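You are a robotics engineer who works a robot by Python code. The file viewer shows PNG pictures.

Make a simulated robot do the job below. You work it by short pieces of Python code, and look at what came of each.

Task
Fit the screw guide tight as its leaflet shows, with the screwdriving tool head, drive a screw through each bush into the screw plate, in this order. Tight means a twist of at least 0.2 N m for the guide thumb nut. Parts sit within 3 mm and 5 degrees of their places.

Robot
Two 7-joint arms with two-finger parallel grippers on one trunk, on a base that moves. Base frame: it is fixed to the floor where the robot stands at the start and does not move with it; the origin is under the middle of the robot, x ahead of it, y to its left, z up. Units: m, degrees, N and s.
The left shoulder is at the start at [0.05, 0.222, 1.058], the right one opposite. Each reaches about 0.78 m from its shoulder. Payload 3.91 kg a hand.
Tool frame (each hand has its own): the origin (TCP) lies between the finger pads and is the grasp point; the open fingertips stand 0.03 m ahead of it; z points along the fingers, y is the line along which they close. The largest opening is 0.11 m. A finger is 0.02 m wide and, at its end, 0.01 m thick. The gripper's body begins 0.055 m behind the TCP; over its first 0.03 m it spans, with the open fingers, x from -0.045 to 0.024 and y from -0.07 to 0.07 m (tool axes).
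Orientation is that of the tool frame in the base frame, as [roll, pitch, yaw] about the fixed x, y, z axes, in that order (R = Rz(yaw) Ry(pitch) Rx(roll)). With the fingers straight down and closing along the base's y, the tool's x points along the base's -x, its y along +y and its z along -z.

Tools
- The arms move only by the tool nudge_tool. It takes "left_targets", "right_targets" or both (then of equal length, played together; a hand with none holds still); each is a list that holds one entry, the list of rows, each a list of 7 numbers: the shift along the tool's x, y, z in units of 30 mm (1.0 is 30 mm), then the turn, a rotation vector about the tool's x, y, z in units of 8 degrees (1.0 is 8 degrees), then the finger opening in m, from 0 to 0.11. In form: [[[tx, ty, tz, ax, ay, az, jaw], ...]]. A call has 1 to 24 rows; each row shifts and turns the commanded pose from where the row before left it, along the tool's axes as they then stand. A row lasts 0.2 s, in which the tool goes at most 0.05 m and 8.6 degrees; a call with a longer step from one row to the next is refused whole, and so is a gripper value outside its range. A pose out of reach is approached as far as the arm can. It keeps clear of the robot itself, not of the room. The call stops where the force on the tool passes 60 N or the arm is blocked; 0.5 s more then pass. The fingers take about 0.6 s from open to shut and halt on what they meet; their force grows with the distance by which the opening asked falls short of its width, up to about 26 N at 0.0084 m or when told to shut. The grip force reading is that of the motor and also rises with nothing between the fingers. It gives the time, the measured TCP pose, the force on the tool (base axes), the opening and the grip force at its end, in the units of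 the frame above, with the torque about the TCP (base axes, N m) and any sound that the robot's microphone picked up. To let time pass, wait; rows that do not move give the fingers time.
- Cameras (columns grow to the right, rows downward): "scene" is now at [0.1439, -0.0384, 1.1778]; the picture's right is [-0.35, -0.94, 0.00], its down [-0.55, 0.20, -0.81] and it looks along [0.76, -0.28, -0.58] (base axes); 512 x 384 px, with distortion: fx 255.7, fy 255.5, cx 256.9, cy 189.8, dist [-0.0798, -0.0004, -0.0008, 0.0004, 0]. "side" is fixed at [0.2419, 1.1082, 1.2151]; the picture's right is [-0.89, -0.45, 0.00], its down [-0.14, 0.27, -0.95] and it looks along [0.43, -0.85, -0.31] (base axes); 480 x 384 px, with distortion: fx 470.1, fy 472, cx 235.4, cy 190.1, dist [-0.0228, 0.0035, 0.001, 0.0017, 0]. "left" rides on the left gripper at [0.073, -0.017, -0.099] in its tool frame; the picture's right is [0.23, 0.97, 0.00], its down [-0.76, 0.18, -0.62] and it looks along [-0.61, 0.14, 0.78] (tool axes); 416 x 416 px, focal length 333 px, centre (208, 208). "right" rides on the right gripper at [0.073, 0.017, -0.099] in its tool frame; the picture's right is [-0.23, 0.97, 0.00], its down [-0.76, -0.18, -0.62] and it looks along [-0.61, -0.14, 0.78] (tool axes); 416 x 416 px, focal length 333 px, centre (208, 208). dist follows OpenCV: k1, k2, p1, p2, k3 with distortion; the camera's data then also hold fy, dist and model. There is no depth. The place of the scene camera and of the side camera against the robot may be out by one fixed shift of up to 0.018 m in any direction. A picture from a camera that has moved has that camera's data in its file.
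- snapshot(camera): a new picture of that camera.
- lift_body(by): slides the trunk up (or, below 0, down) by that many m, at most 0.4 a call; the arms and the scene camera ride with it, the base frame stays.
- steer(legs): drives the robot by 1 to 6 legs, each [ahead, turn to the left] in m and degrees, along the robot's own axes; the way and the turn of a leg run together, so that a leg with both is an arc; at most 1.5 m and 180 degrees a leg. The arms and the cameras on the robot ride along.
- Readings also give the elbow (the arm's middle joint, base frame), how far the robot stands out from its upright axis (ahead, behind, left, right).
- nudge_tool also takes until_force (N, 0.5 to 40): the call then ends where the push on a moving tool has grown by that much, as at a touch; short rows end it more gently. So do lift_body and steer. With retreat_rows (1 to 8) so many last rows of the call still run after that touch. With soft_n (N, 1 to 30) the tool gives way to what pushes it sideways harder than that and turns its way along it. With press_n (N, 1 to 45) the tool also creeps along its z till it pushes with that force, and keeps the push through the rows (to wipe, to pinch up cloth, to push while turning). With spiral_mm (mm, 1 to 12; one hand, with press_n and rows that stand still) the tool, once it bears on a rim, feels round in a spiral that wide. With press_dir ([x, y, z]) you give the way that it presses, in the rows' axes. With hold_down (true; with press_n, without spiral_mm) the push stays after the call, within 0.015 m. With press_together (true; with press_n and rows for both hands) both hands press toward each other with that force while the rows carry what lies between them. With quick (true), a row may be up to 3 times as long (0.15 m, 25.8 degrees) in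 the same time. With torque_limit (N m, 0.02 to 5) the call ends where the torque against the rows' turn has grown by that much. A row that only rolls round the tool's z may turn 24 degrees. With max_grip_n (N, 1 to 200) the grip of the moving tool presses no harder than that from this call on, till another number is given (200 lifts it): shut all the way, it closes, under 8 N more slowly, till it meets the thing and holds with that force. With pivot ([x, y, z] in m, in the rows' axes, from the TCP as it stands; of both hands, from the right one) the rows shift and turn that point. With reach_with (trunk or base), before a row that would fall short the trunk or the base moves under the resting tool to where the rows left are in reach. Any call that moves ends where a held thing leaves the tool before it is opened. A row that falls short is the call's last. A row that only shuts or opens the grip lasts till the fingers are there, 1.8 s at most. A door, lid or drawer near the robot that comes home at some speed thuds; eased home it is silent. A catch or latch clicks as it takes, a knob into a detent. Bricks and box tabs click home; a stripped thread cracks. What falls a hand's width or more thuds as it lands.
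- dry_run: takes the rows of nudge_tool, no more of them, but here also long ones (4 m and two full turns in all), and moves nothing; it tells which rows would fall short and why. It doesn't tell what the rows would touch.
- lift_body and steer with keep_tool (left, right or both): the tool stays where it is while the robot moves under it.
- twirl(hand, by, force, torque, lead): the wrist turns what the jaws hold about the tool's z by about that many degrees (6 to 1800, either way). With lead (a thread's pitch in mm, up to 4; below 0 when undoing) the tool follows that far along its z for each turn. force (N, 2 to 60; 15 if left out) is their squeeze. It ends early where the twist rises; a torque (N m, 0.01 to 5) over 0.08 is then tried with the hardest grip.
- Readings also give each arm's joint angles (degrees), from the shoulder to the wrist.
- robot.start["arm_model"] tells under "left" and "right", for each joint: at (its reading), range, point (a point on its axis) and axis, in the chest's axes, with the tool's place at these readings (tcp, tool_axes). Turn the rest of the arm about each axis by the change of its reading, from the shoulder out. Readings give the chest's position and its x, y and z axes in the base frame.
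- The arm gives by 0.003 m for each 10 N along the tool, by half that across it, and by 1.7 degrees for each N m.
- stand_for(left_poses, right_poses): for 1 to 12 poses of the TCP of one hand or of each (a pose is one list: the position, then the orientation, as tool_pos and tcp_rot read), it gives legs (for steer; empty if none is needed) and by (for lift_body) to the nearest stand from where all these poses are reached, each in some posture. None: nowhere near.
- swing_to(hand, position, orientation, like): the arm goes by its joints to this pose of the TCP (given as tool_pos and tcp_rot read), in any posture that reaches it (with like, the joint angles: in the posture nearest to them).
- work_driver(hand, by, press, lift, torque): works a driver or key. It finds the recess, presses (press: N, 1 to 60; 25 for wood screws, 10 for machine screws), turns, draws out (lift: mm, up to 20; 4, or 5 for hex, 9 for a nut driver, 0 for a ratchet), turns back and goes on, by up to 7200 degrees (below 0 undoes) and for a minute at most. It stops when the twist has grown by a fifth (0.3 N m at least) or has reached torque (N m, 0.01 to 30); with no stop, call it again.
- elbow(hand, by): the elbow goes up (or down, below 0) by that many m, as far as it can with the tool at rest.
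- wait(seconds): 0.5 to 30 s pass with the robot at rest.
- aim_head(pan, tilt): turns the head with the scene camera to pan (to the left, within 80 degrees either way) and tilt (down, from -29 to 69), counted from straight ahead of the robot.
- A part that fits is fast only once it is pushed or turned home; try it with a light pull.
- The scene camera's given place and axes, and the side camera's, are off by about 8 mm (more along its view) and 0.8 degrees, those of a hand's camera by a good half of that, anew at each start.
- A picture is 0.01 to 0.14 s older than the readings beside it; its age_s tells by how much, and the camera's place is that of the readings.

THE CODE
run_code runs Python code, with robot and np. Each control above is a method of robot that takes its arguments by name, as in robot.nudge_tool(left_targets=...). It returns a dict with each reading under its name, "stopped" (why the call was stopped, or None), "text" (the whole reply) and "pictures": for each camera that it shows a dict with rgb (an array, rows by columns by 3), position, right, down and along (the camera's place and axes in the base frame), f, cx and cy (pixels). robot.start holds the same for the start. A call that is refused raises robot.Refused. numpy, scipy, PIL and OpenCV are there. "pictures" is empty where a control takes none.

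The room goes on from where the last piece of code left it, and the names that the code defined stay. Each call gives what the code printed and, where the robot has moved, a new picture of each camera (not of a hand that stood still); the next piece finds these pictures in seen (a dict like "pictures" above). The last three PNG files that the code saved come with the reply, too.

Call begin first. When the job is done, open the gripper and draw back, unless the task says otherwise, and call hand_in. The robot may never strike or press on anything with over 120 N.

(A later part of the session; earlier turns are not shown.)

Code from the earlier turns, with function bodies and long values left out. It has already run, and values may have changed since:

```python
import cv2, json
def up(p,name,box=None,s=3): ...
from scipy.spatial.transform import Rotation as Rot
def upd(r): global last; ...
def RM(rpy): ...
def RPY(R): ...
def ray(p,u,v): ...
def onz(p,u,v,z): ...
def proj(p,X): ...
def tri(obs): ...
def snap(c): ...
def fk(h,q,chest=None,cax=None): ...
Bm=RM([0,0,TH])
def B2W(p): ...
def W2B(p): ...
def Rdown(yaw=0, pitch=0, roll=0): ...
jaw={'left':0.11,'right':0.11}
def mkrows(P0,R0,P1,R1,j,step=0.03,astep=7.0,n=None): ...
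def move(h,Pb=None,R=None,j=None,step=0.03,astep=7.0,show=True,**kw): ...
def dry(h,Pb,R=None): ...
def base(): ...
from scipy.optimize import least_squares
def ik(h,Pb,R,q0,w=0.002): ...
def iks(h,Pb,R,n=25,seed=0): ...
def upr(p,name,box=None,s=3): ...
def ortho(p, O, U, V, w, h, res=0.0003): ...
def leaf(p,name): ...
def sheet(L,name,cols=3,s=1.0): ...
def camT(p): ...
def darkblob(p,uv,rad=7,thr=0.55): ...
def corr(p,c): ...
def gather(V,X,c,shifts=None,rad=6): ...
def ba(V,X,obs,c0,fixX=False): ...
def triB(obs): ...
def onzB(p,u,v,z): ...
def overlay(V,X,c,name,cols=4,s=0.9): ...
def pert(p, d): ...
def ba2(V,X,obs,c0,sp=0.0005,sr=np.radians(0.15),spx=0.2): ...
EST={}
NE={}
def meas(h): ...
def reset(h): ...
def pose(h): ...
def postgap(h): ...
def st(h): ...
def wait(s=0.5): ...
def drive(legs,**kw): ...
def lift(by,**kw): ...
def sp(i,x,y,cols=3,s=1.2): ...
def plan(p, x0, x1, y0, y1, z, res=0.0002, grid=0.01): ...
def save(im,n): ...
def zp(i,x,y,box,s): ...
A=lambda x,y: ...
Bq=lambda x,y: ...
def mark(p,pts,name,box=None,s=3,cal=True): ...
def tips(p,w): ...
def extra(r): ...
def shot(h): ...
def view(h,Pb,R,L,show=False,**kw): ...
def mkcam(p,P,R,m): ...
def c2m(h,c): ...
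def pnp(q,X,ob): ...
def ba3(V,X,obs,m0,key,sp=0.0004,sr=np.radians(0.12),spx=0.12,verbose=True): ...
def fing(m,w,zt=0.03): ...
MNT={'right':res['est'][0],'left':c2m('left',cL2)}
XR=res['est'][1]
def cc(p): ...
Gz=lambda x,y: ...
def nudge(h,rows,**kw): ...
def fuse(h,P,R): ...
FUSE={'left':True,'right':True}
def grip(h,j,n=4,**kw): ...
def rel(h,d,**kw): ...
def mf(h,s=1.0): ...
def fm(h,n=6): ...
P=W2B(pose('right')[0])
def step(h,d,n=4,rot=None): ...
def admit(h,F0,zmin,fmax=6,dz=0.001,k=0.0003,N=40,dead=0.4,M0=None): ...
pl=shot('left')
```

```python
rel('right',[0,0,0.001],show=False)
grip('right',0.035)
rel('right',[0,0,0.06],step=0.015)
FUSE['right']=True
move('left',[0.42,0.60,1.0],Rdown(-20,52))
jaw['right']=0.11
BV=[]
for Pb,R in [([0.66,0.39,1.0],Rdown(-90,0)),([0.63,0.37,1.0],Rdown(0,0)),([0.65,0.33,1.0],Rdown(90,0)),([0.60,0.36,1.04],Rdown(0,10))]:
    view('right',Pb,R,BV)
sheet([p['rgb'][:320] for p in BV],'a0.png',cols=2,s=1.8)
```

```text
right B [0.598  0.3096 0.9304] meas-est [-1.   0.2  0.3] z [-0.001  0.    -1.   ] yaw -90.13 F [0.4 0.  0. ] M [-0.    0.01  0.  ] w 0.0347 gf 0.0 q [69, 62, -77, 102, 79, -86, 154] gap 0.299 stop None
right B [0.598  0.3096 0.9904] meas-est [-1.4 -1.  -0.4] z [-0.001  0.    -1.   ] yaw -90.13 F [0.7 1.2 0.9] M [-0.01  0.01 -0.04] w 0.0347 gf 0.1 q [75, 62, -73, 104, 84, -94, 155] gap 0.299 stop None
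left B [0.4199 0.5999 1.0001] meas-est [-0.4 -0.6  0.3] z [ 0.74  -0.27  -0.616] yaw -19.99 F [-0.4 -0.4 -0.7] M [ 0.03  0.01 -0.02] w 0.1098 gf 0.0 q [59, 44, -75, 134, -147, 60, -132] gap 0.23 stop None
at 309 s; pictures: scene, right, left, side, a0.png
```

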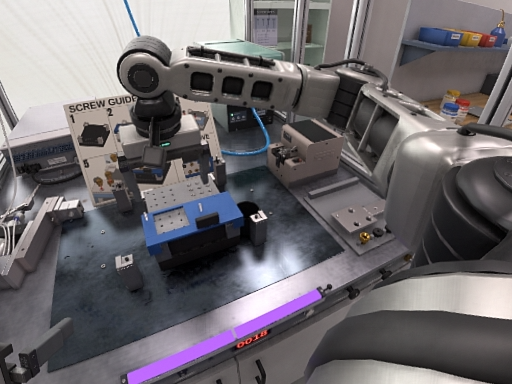

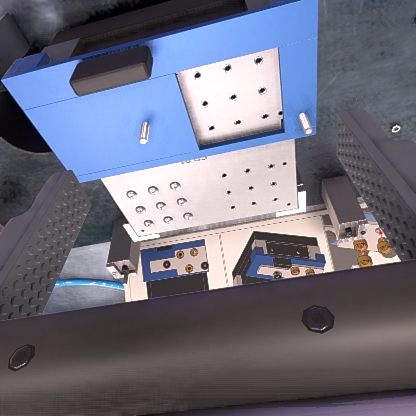

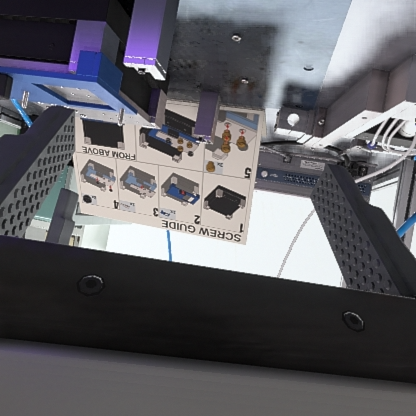

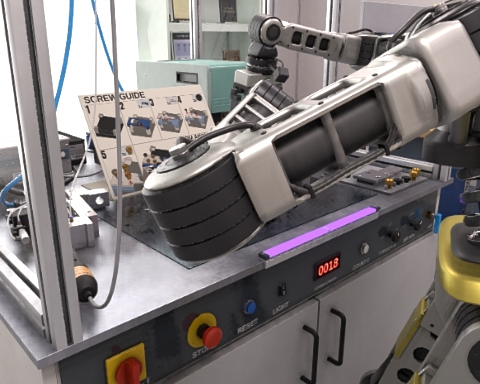

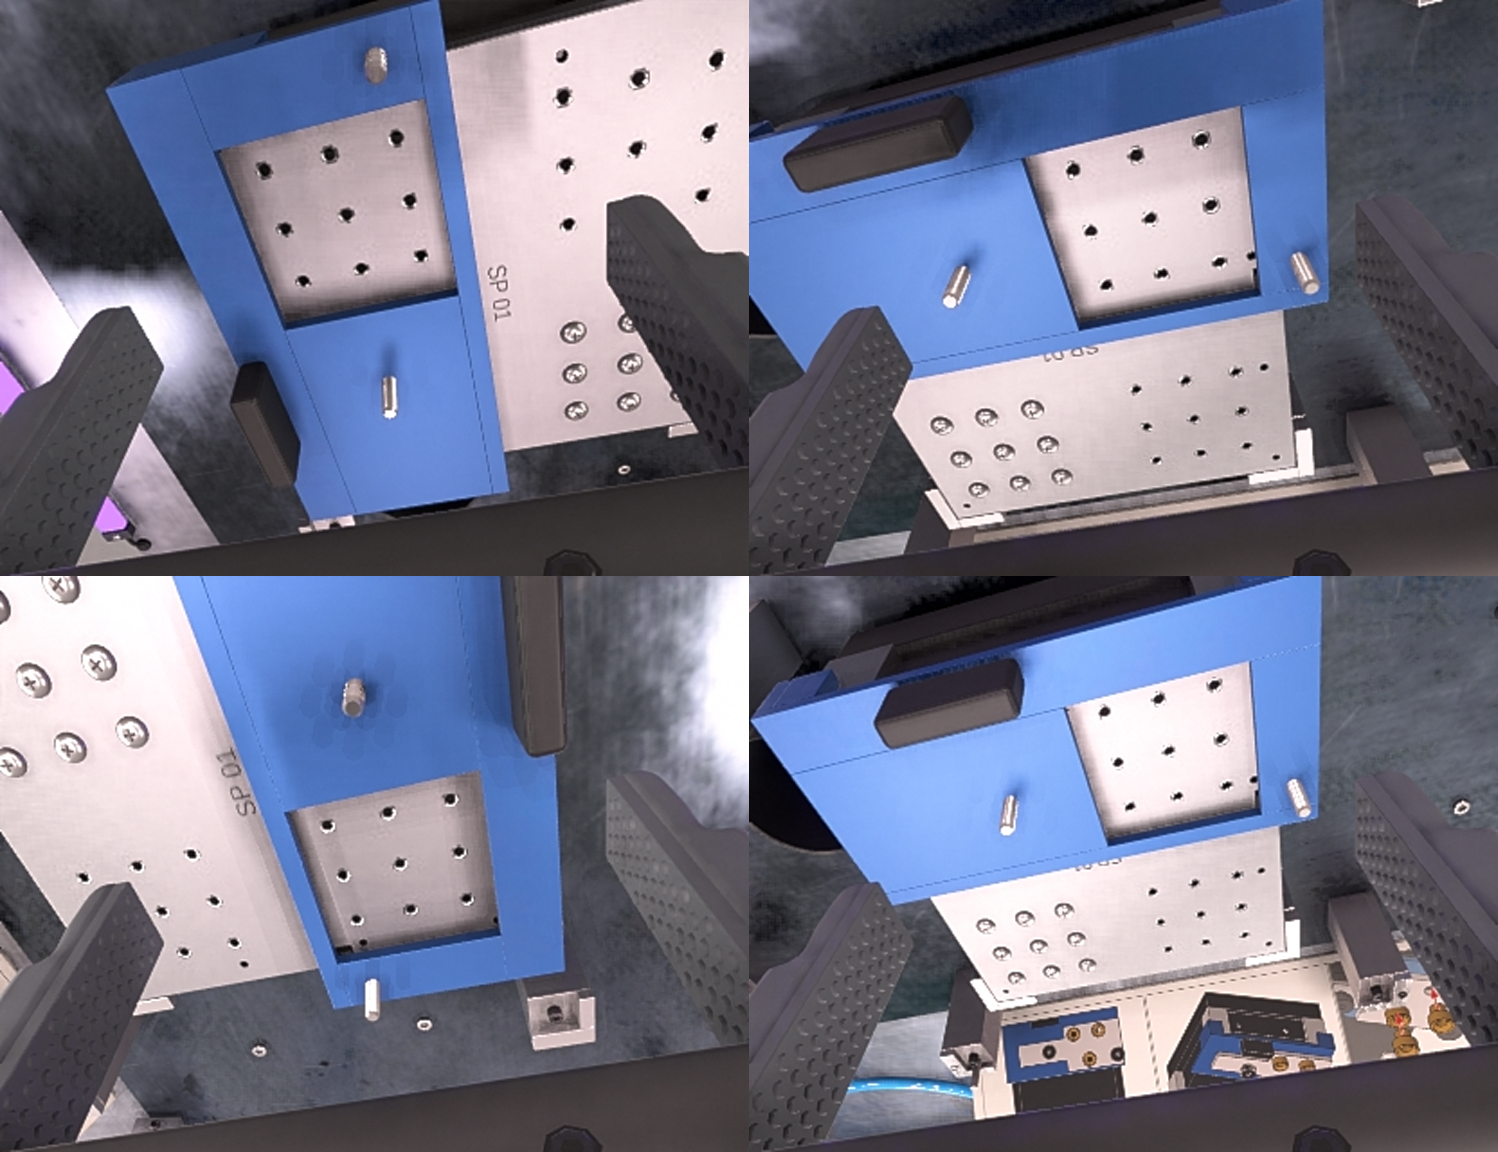

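```python
def refine(p,X=None,rad=7,verbose=True):
    X=XR if X is None else X
    q=cc(p);ob=[]
    for k,uv in enumerate(proj(q,X)):
        b=darkblob(p,uv,rad)
        if b is not None:
            b=darkblob(p,b,rad)
            if b is not None and np.linalg.norm(b-uv)<5: ob.append((k,b))
    if len(ob)<3: print('few',len(ob));return q,None
    K=np.array([o[0] for o in ob]);Bv=np.array([o[1] for o in ob]);h=p['h']
    def cam(d): return mkcam(p,p['P']+d[:3],Rot.from_rotvec(d[3:]).as_matrix()@p['R'],MNT[h])
    s=least_squares(lambda d:np.r_[(proj(cam(d),X[K])-Bv).ravel()/0.15,d[:3]/0.001,d[3:]/np.radians(0.15)],np.zeros(6),loss='soft_l1',x_scale=0.001)
    if verbose: print('refine n',len(ob),'dP',(W2B(s.x[:3])*1000).round(2),'dR',np.degrees(W2B(s.x[3:])).round(2))
    return cam(s.x),s.x
def crops(Q,pts,name,r=16,s=9,circ=None):
    rows=[]
    for X in pts:
        row=[]
        for q in Q:
            u,v=proj(q,B2W(X));M=np.array([[s,0,s*(r-u)],[0,s,s*(r-v)]],float)
            im=cv2.warpAffine(np.ascontiguousarray(q['rgb']),M,(2*r*s,2*r*s),flags=cv2.INTER_CUBIC)
            cv2.drawMarker(im,(r*s,r*s),(0,255,0),cv2.MARKER_CROSS,11,1)
            for cr,dz in (circ or []):
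                for a in np.arange(0,360,15):
                    w=proj(q,B2W(np.array(X)+[cr*np.cos(np.radians(a)),cr*np.sin(np.radians(a)),dz]))
                    cv2.circle(im,(int(round(s*(w[0]-u+r))),int(round(s*(w[1]-v+r)))),1,(0,255,0) if dz==0 else (255,0,0),-1)
            im[0]=255;im[:,0]=255;row.append(im)
        rows.append(np.hstack(row))
    save(np.vstack(rows),name)
T=[refine(p)[0] for p in BV]
def sp2(i,x,y): return (T[i],(x-(i%2)*749+0.5)/1.8-0.5,(y-(i//2)*576+0.5)/1.8-0.5)
SL=triB([sp2(0,376,72),sp2(1,1311,287),sp2(2,372,1015),sp2(3,1304,812)]);print(SL)
SM=triB([sp2(0,390,412),sp2(1,950,301),sp2(2,352,707),sp2(3,1007,830)]);print(SM)
crops(T,[SL[0],SM[0]],'a0.png',r=18,s=10,circ=[(0.0025,0),(0.003,-0.021)])
```

```text
refine n 17 dP [-0.31 -0.18 -1.34] dR [ 0.07 -0.05 -0.04]
refine n 18 dP [-0.64 -0.67 -1.08] dR [-0.1  -0.03  0.18]
refine n 15 dP [-0.19  0.31 -0.89] dR [-0.01 -0.17  0.12]
refine n 16 dP [-0.65  0.15 -0.92] dR [-0.06 -0.01  0.03]
(array([0.6708, 0.4256, 0.9196]), [0.0, 0.1, 0.1, 0.2])
(array([0.6487, 0.308 , 0.9199]), [0.2, 0.2, 0.1, 0.2])
at 309 s; pictures: a0.png
```

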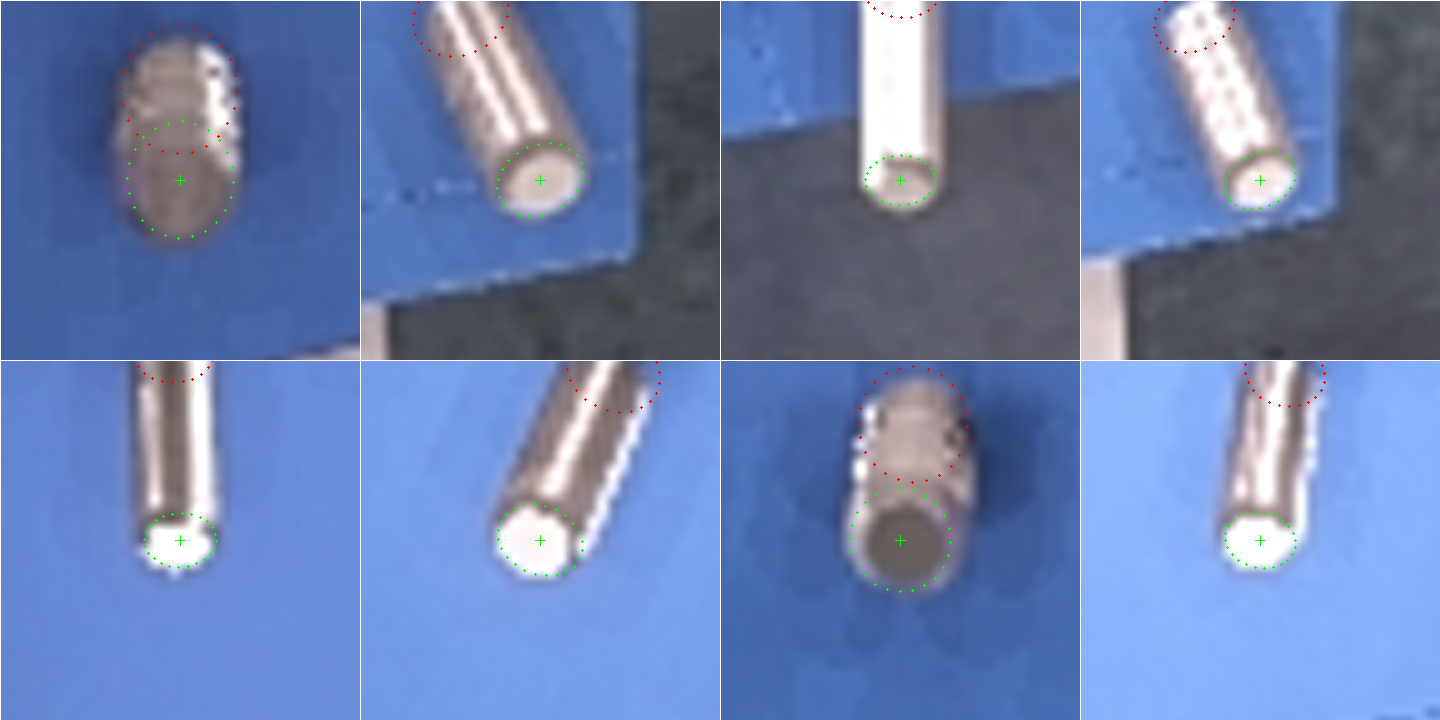

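```python
SL=np.array([0.6708,0.4256,0.9197]);SM=np.array([0.6487,0.3080,0.9198])
EST['right']=(EST['right'][0]+B2W([-0.0005,0,-0.001]),EST['right'][1]);NE['right']=10
move('right',[0.56,0.10,1.03],Rdown(0,0))
TV2=[]
for Pb,R in [([0.52,-0.08,0.96],Rdown(0,0)),([0.46,-0.10,0.93],Rdown(0,0)),([0.45,-0.10,0.91],Rdown(0,30)),([0.53,-0.06,0.94],Rdown(-90,0)),([0.49,-0.12,0.92],Rdown(-90,0)),([0.53,-0.09,0.95],Rdown(-150,0))]:
    view('right',Pb,R,TV2,show=True)
sheet([p['rgb'][:320] for p in TV2],'a0.png',cols=2,s=1.8)
```

```text
right B [0.5599 0.1    1.0301] meas-est [-1.   0.3  1. ] z [ 0. -0. -1.] yaw -0.01 F [ 0.4 -1.1 -0.7] M [-0.02 -0.02  0.01] w 0.11 gf 0.2 q [74, 99, -69, 109, 93, -93, 36] gap 0.204 stop None
right B [ 0.52   -0.0799  0.9601] meas-est [0.3 0.9 1.3] z [ 0. -0. -1.] yaw -0.01 F [-0.1  0.3  1.2] M [ 0.02 -0.   -0.02] w 0.11 gf 0.0 q [74, 114, -89, 92, 95, -76, 2] gap 0.165 stop None
right B [ 0.4598 -0.0998  0.9301] meas-est [-1.4  2.   1.3] z [ 0.    -0.001 -1.   ] yaw -0.01 F [-0.3 -0.7 -0.3] M [ 0.02  0.01 -0.05] w 0.11 gf 0.1 q [75, 123, -97, 98, 95, -69, -1] gap 0.143 stop None
right B [ 0.45   -0.1     0.9101] meas-est [ 0.2 -0.5  0.4] z [ 0.5   -0.    -0.866] yaw -0.02 F [-0.7  0.2  0. ] M [-0.    0.03  0.  ] w 0.11 gf 0.1 q [87, 141, -112, 108, 89, -37, -10] gap 0.146 stop None
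right B [ 0.53 -0.06  0.94] meas-est [-0.1 -0.5 -0.3] z [ 0.  0. -1.] yaw -90.02 F [-0.1  0.3  0.4] M [ 0.01  0.03 -0.01] w 0.11 gf 0.0 q [78, 111, -95, 93, 93, -73, 95] gap 0.176 stop None
right B [ 0.49 -0.12  0.92] meas-est [-0.2 -0.3  0.4] z [ 0.  0. -1.] yaw -90.00 F [ 0.   0.8 -0.9] M [-0.05 -0.01 -0.01] w 0.11 gf 0.1 q [77, 116, -100, 87, 97, -68, 83] gap 0.126 stop None
right B [ 0.5299 -0.09    0.95  ] meas-est [-1.1 -0.1 -0.8] z [ 0.  0. -1.] yaw -150.04 F [ 0.8  0.2 -0.2] M [-0.02 -0.02  0.01] w 0.11 gf 0.0 q [73, 112, -90, 87, 96, -74, 149] gap 0.156 stop None
at 325 s; pictures: scene, right, side, a0.png
```

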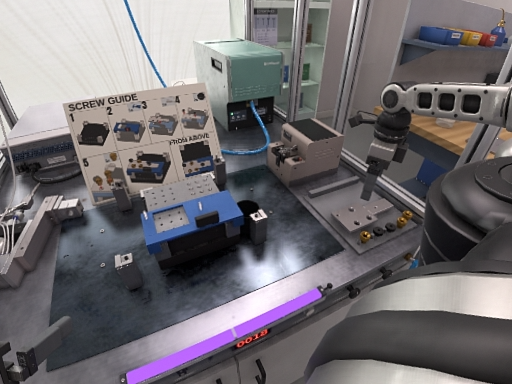

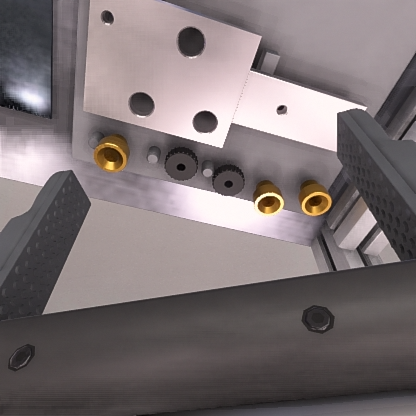

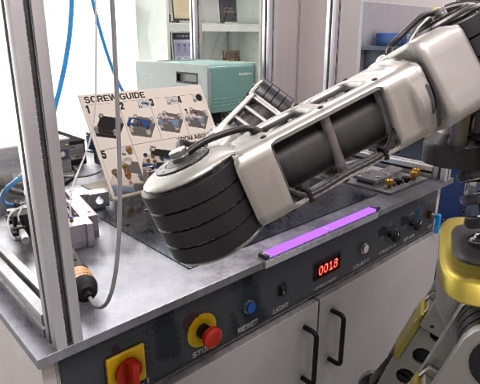

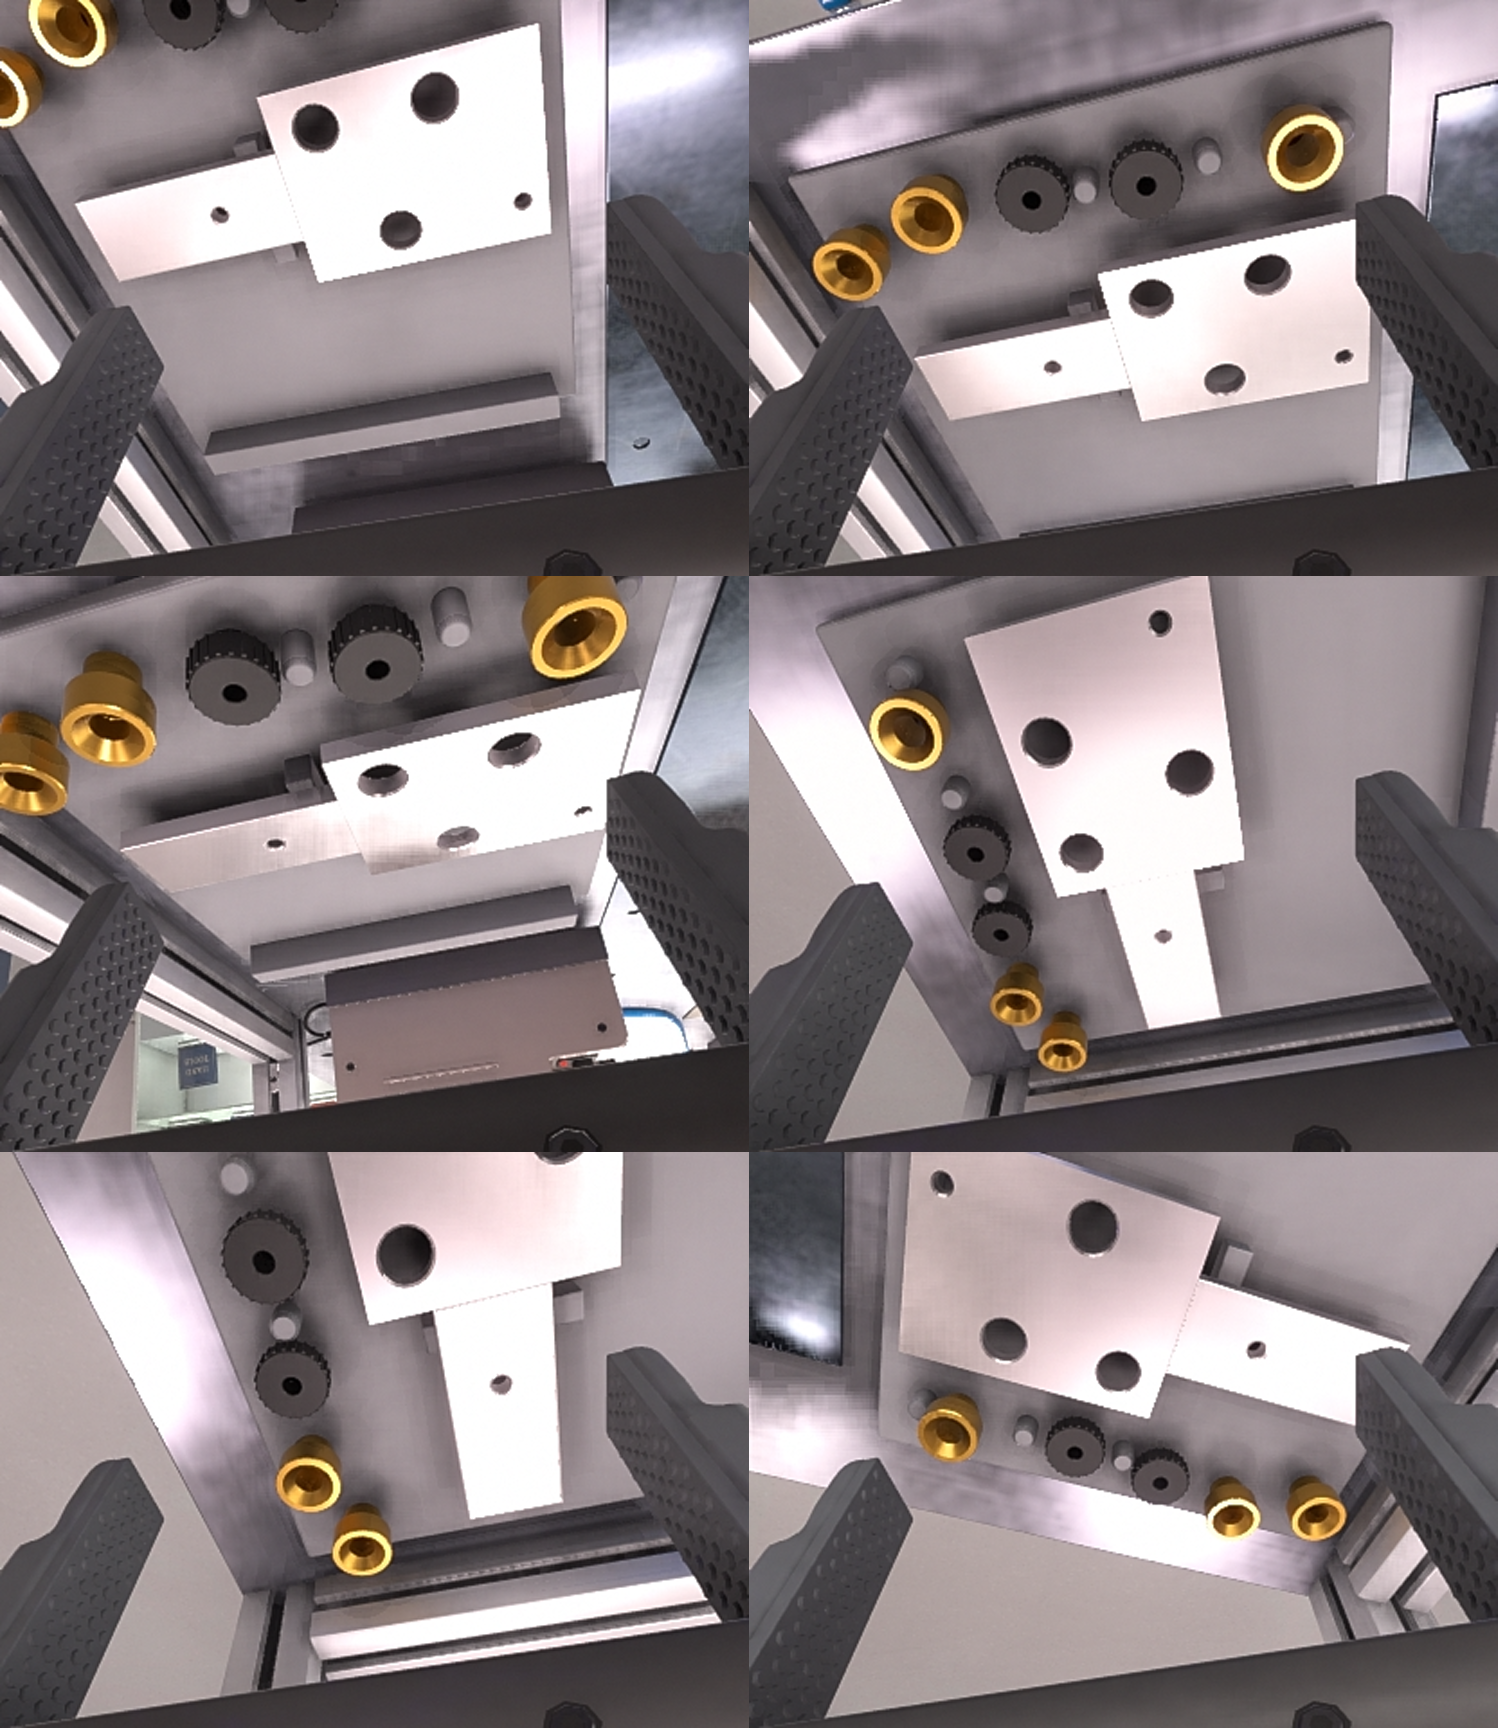

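```python
T=[cc(p) for p in TV2]
def sp2(i,x,y): return (T[i],(x-(i%2)*749+0.5)/1.8-0.5,(y-(i//2)*576+0.5)/1.8-0.5)
D={}
for n,l in dict(
 hTab=[(0,220,214),(1,1052,367),(2,275,844),(3,1164,936),(4,501,1384),(5,1256,1350)],
 hCor=[(0,523,201),(1,1344,356),(2,583,811),(3,1160,622),(5,942,1183)],
 hRear=[(0,401,229),(1,1225,379),(2,458,838),(3,1190,772),(5,1093,1228)],
 hFL=[(0,435,98),(1,1268,274),(2,514,749),(3,1046,742),(5,1004,1340)],
 hFR=[(0,315,128),(1,1151,298),(2,383,780),(3,1081,852),(4,406,1255),(5,1118,1371)],
 cFL=[(0,540,23),(2,639,688),(3,964,639),(5,899,1351)],
 cFR=[(0,257,97),(1,1098,274),(2,321,762),(3,1058,897),(4,370,1325),(5,1149,1418)],
 cBR=[(0,319,282),(1,1142,421),(3,1244,859),(4,621,1266),(5,1219,1217)],
 cBL=[(0,551,232),(1,1368,381)],
 tF=[(0,77,204),(1,916,358),(2,122,849),(4,470,1519)],
 tB=[(0,121,281),(1,949,420),(4,562,1502)],
 nut1=[(1,1146,186),(2,377,670),(3,975,854),(4,264,1262),(5,1075,1453)],
 nut2=[(1,1031,200),(2,234,693),(3,1000,935),(4,292,1385),(5,1160,1483)],
 b1=[(1,1305,153),(2,577,640),(3,906,734),(5,947,1434)],
 b2=[(1,926,220),(2,109,738),(3,1016,1003),(4,308,1486),(5,1233,1519)],
 b3=[(1,848,271),(3,1062,1051),(4,362,1552),(5,1319,1518)],
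 tray=[(1,1391,24),(3,817,627)],
 ).items():
    X,e=triB([sp2(*a) for a in l]);D[n]=X;print(n,X,e)
crops(T,[D['hTab'],D['hCor']],'a0.png',r=12,s=10,circ=[(0.0033,0)])
up(TV2[2],'a1.png',box=(0,0,380,190),s=4)
```

```text
hTab [ 0.5307 -0.1437  0.8278] [1.1, 0.6, 0.6, 0.8, 0.4, 0.5]
hCor [ 0.5525 -0.0261  0.8281] [0.9, 0.7, 0.7, 0.6, 0.4]
hRear [ 0.5535 -0.0749  0.8277] [0.8, 0.6, 0.6, 0.6, 0.5]
hFL [ 0.5076 -0.0531  0.8276] [1.0, 0.5, 0.7, 0.7, 0.6]
hFR [ 0.5078 -0.097   0.8276] [0.8, 0.6, 0.7, 0.7, 0.3, 0.6]
cFL [ 0.4927 -0.0164  0.8282] [1.5, 0.6, 0.9, 0.6]
cFR [ 0.4928 -0.1142  0.8279] [1.2, 0.2, 0.9, 0.8, 0.5, 0.5]
cBR [ 0.5685 -0.1139  0.8285] [1.1, 0.7, 0.6, 0.6, 0.4]
cBL [ 0.5713 -0.0151  0.8238] [0.6, 0.6]
tF [ 0.5133 -0.1962  0.8281] [1.3, 0.5, 0.5, 1.4]
tB [ 0.5484 -0.1965  0.8282] [1.7, 0.9, 1.0]
nut1 [ 0.4659 -0.0902  0.8241] [0.2, 0.7, 0.4, 0.2, 0.4]
nut2 [ 0.4616 -0.1299  0.8241] [0.2, 0.7, 0.7, 0.2, 0.4]
b1 [ 0.4642 -0.0387  0.8322] [0.5, 0.6, 0.6, 0.8]
b2 [ 0.4576 -0.1648  0.8321] [0.4, 0.8, 1.0, 0.9, 0.7]
b3 [ 0.4687 -0.2014  0.8312] [0.6, 0.9, 0.5, 0.8]
tray [ 0.4394 -0.0052  0.8063] [0.0, 0.0]
at 325 s; pictures: a0.png, a1.png
```

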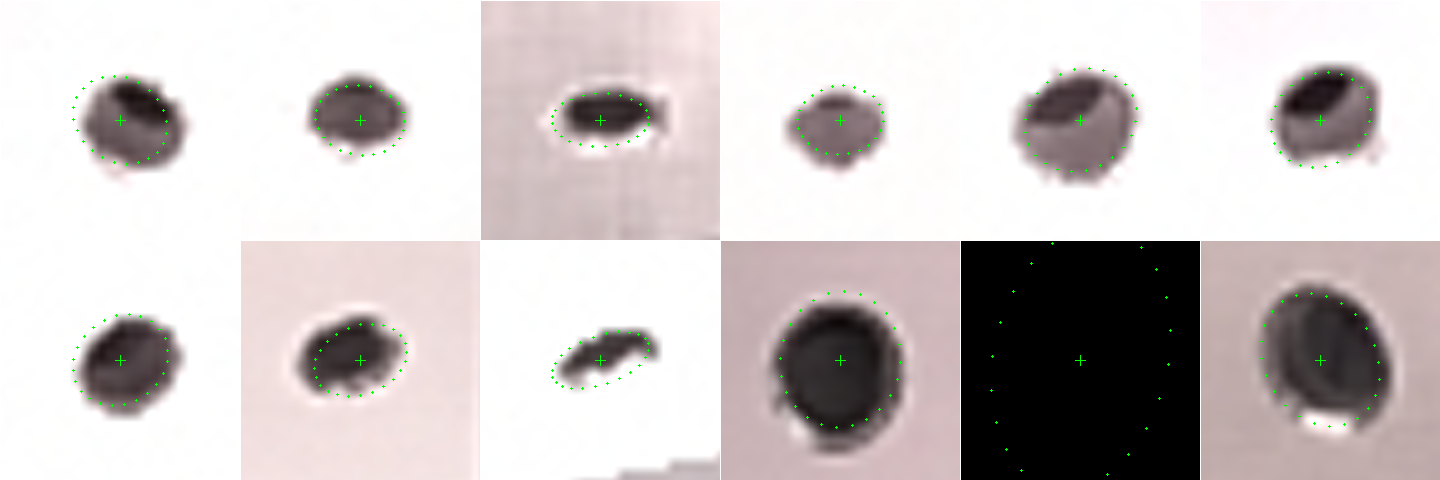

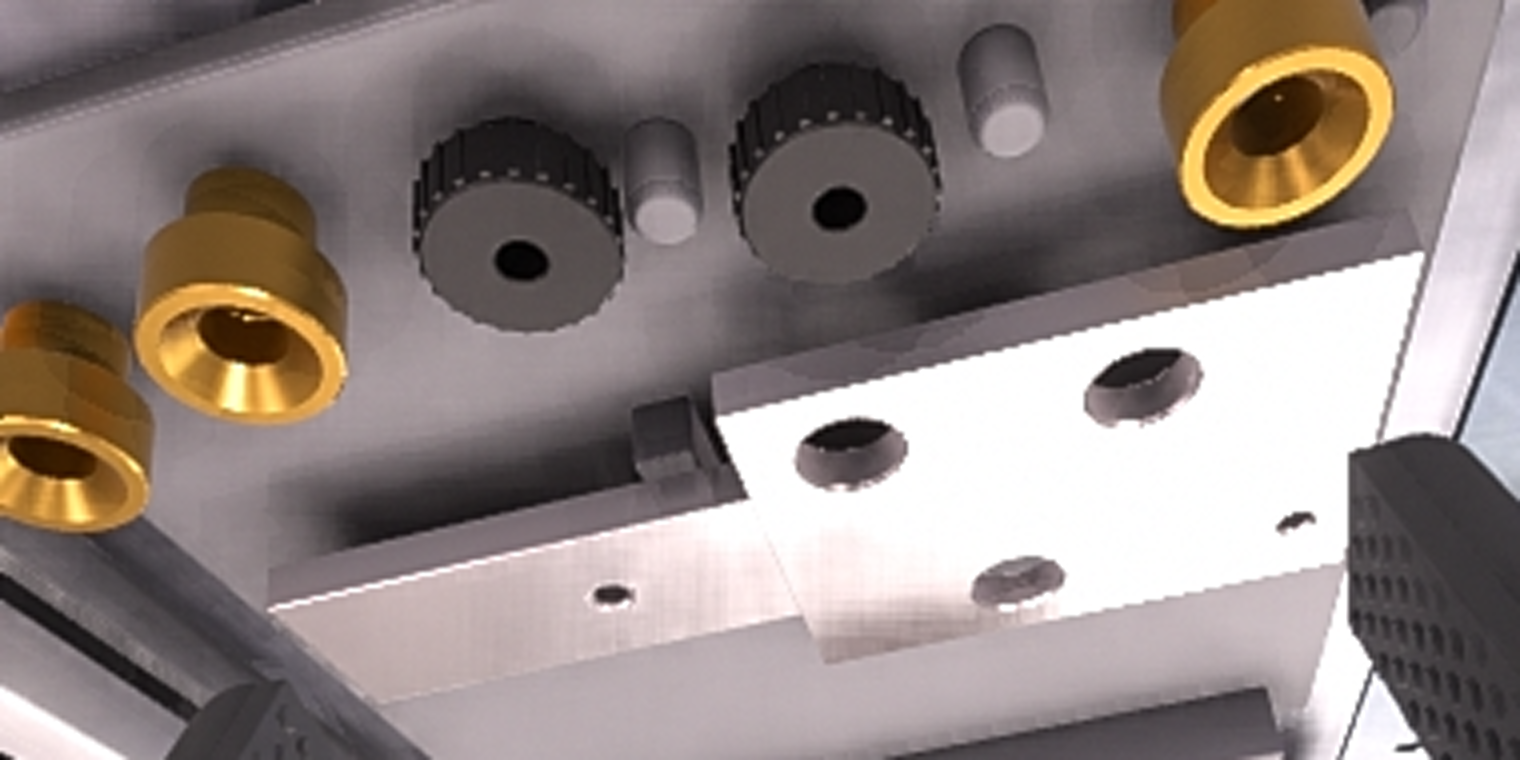

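```python
for dz in [0.006,0.007,0.008]: print(dz,(proj(T[2],B2W(D['cFR']-[0,0,dz]))+0.5)*4,(proj(T[2],B2W(D['cFR']))+0.5)*4)
move('right',[0.5307,-0.072,0.95],Rdown(-90+0.1,0),j=0.084)
move('right',[0.5307,-0.072,0.875],step=0.015)
wait();p=shot('right');G2=p
save(plan(cc(p),0.47,0.59,-0.16,-0.01,0.828,res=0.00013,grid=0.01),'a0.png')
```

```text
0.006 [707.3766 386.2985] [710.7361 419.5622]
0.007 [706.8244 380.8304] [710.7361 419.5622]
0.008 [706.2743 375.3836] [710.7361 419.5622]
right B [ 0.5306 -0.0721  0.9501] meas-est [-0.9 -0.8  0.5] z [ 0.  0. -1.] yaw -89.91 F [ 1.   0.5 -0.3] M [-0.03 -0.   -0.02] w 0.0839 gf 0.0 q [77, 111, -92, 91, 94, -75, 93] gap 0.17 stop None
right B [ 0.5306 -0.072   0.8751] meas-est [-1.1 -0.1  0.9] z [ 0.  0. -1.] yaw -89.94 F [ 1.  -0.5 -0.1] M [0.02 0.03 0.02] w 0.0839 gf 0.0 q [74, 106, -104, 86, 97, -60, 92] gap 0.171 stop None
at 329 s; pictures: scene, right, side, a0.png
```

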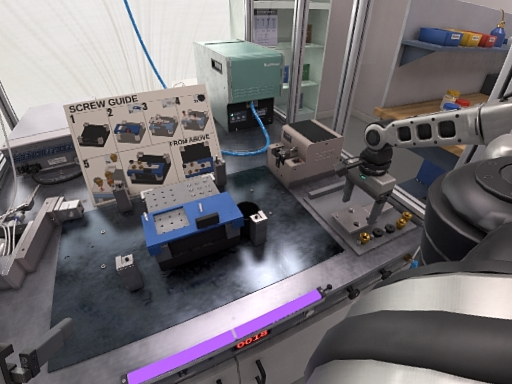

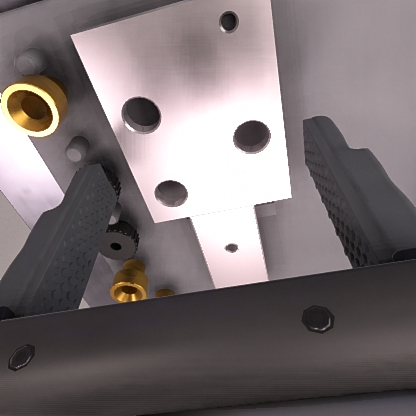

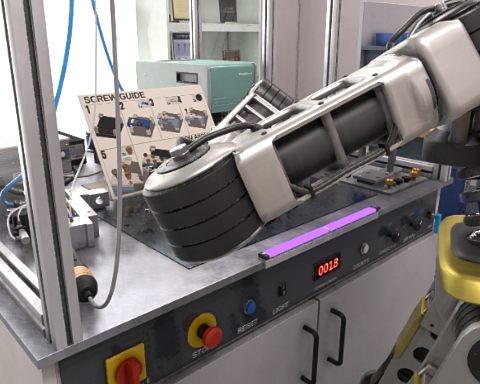

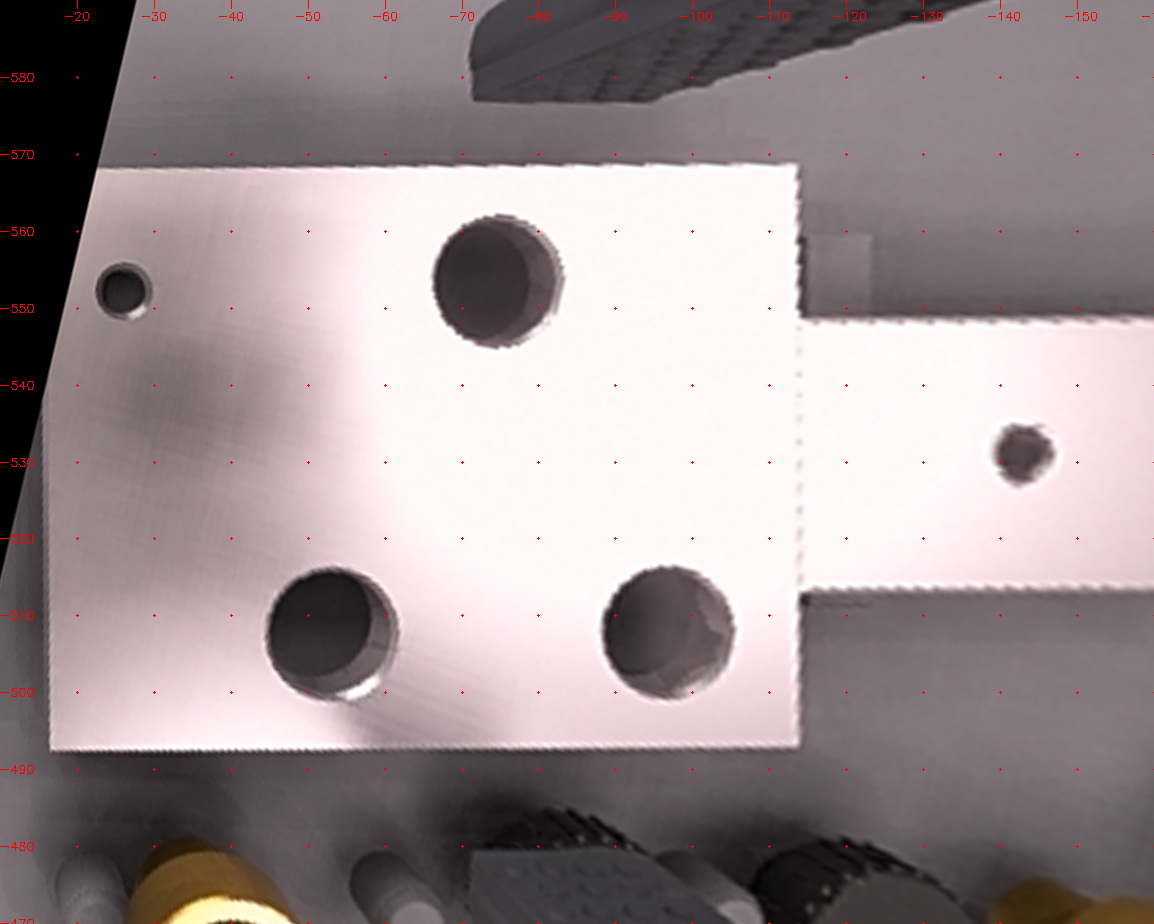

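```python
FUSE['right']=False
move('right',[0.5310,-0.072,0.865],Rdown(-90+0.3,0),j=0.081,show=False)
r=move('right',[0.5310,-0.072,0.8505],step=0.002,until_force=3)
if not r['stopped']:
    print(fm('right',2))
    grip('right',0.06)
    print(fm('right',2))
    G3=shot('right')
    rel('right',[0,0,0.02],step=0.004)
    print(fm('right',4))
    G4=shot('right')
    sheet([G3['rgb'][:300],G4['rgb'][:300]],'a0.png',cols=2,s=1.8)
```

```text
right B [ 0.531  -0.072   0.8505] meas-est [0.6 0.2 0.7] z [ 0. -0. -1.] yaw -89.70 F [-0.2  0.3  1.2] M [ 0.02  0.05 -0.03] w 0.0809 gf 0.1 q [72, 103, -108, 84, 98, -55, 92] gap 0.173 stop None
(array([-0.12, -0.12,  0.3 ]), array([-0.008,  0.008,  0.   ]))
right B [ 0.531  -0.072   0.8505] meas-est [0.2 0.1 0.8] z [ 0. -0. -1.] yaw -89.70 F [0.3 0.4 0.2] M [-0.07  0.02  0.02] w 0.0759 gf 25.7 q [72, 103, -108, 84, 98, -55, 92] gap 0.173 stop None
(array([0.57, 0.16, 0.06]), array([-0.002,  0.02 ,  0.015]))
right B [ 0.531  -0.072   0.8705] meas-est [-1.2  0.6  0.1] z [ 0. -0. -1.] yaw -89.70 F [ 0.4 -0.2 -2.5] M [ 0.02  0.01 -0.01] w 0.0759 gf 26.0 q [74, 106, -105, 86, 97, -60, 92] gap 0.171 stop None
(array([ 0.01, -0.07, -1.93]), array([0.032, 0.015, 0.002]))
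at 339 s; pictures: scene, right, side, a0.png
```

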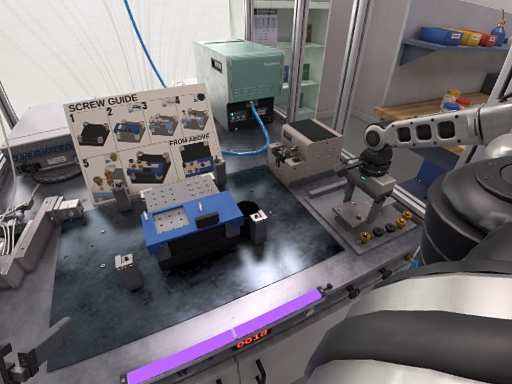

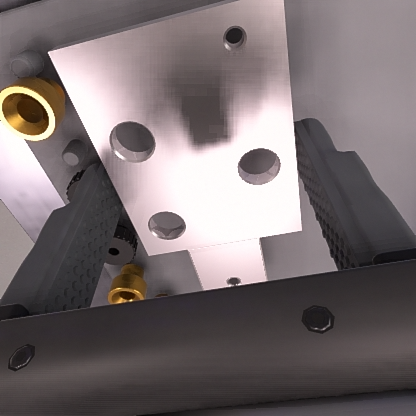

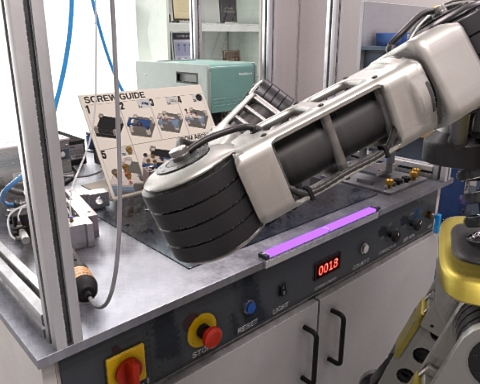

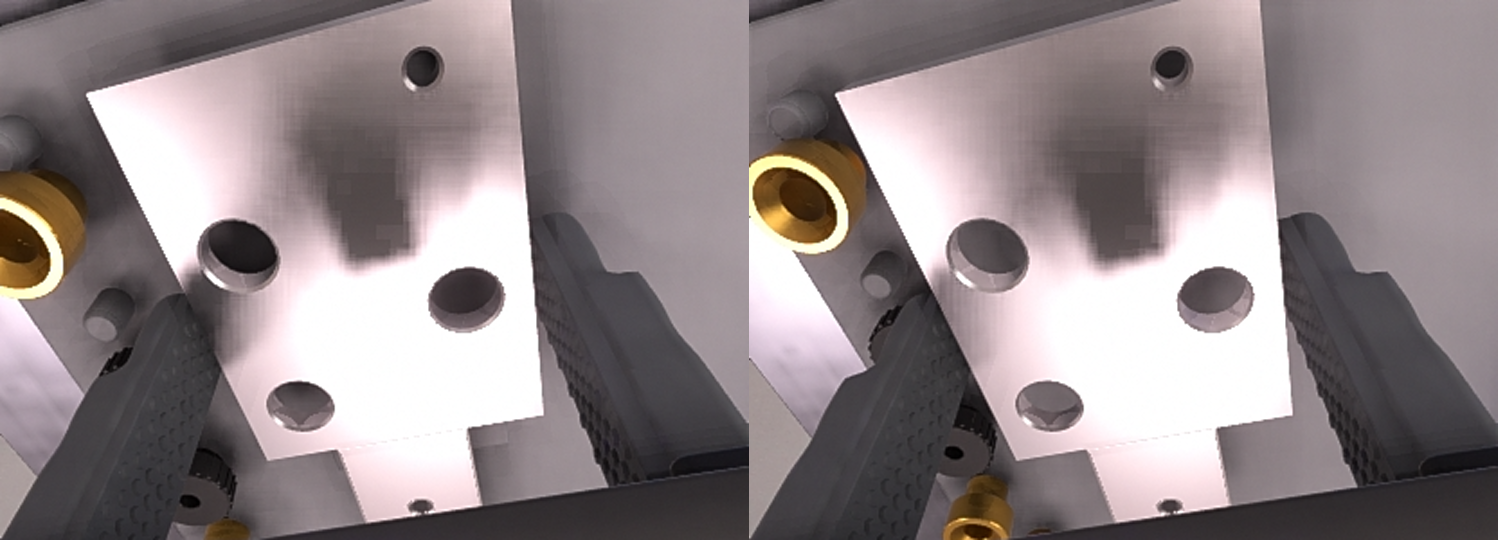

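```python
def toolcam(p): return mkcam(p,np.zeros(3),np.eye(3),MNT[p['h']])
def ontz(p,u,v,z):
    o,d=ray(toolcam(p),u,v);return o+d*(z-o[2])/d[2]
px=dict(hCor=(1171.5,69.5),hFL=(987.5,255),hRear=(1215.5,299),hFR=(1049.5,406),hTab=(1170,507),cFL=(835,93),cFR=(1017,461),cBR=(1293,415))
uv={k:((x-749+0.5)/1.8-0.5,(y+0.5)/1.8-0.5) for k,(x,y) in px.items()}
Ds={k:np.r_[D[k][:2],0.828] for k in px}
Rg=Bm.T@G3['R'];Pg=W2B(G3['P'])
Xt=np.array([Rg.T@(Ds[k]-Pg) for k in px]);U=np.array([uv[k] for k in px])
def f(x): return (proj(toolcam(G4),Xt@Rot.from_rotvec([0,0,x[3]]).as_matrix().T+x[:3])-U).ravel()
s=least_squares(f,np.zeros(4),x_scale=0.001);print(s.x[:3]*1000,np.degrees(s.x[3]),s.fun.round(1))
Xh=dict(zip(px,Xt@Rot.from_rotvec([0,0,s.x[3]]).as_matrix().T+s.x[:3]))
for k in px: print(k,Xh[k],ontz(G4,*uv[k],Xh[k][2]))
# yaw and place
a=Xh['hCor']-Xh['hTab'];R_=Bm.T@Rdown(-90);ab=R_@a;sb=SL-SM
dy=np.degrees(np.arctan2(sb[1],sb[0])-np.arctan2(ab[1],ab[0]));print(dy,np.linalg.norm(ab[:2]),np.linalg.norm(sb[:2]))
Rgp=Rdown(-90+dy);Pgp=(SL+SM)/2-(Bm.T@Rgp)@((Xh['hCor']+Xh['hTab'])/2);print(Pgp)
FUSE['right']=True
move('right',[0.531,-0.072,1.0],step=0.02)
move('right',[Pgp[0],Pgp[1],1.0],Rgp,step=0.025)
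move('right',[Pgp[0],Pgp[1],0.956],Rgp,step=0.01)
wait();p=shot('right');G5=p
mark(p,[SL,SM,*W2B(XR)],'a0.png',box=(60,0,416,300),s=3.5);
```

```text
[-0.5494  0.6503  0.2579] -0.059760274770896855 [ 0.3 -0.7 -0.1  0.6 -0.3  0.5  0.3  0.2 -0.   0.2  0.2  0.1  0.  -0.2 -0.5 -0.5]
hCor [0.0453 0.0223 0.0228] [0.0451 0.0222 0.0228]
hFL [ 0.0184 -0.0227  0.0228] [ 0.0187 -0.0225  0.0228]
hRear [-0.0035  0.0231  0.0228] [-0.0034  0.0233  0.0228]
hFR [-0.0255 -0.0227  0.0228] [-0.0253 -0.0227  0.0228]
hTab [-0.0722  0.      0.0228] [-0.0721  0.0001  0.0228]
cFL [ 0.0552 -0.0374  0.0228] [ 0.0552 -0.0375  0.0228]
cFR [-0.0426 -0.0377  0.0228] [-0.0427 -0.0378  0.0228]
cBR [-0.0426  0.038   0.0228] [-0.043   0.0382  0.0228]
0.0989976921139877 0.11960351165413123 0.11965855589969315
[0.6485 0.3803 0.9425]
right B [ 0.5309 -0.0721  1.0001] meas-est [-1.  -1.   0.5] z [ 0.  0. -1.] yaw -89.72 F [ 0.4 -0.3 -1.4] M [ 0.08 -0.04  0.02] w 0.0759 gf 26.0 q [77, 113, -83, 92, 94, -84, 93] gap 0.168 stop None
right B [0.6487 0.3803 1.0001] meas-est [1.1 0.5 1.2] z [ 0.  0. -1.] yaw -89.90 F [-0.2  0.3 -1.7] M [0.08 0.03 0.  ] w 0.0759 gf 25.5 q [81, 45, -77, 84, 83, -95, 151] gap 0.381 stop None
right B [0.6485 0.3804 0.956 ] meas-est [-0.5  1.5 -0.3] z [ 0.  0. -1.] yaw -89.90 F [-0.6 -0.2 -2.1] M [ 0.04  0.   -0.02] w 0.0759 gf 26.0 q [76, 45, -78, 83, 80, -90, 151] gap 0.38 stop None
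at 347 s; pictures: scene, right, side, a0.png
```

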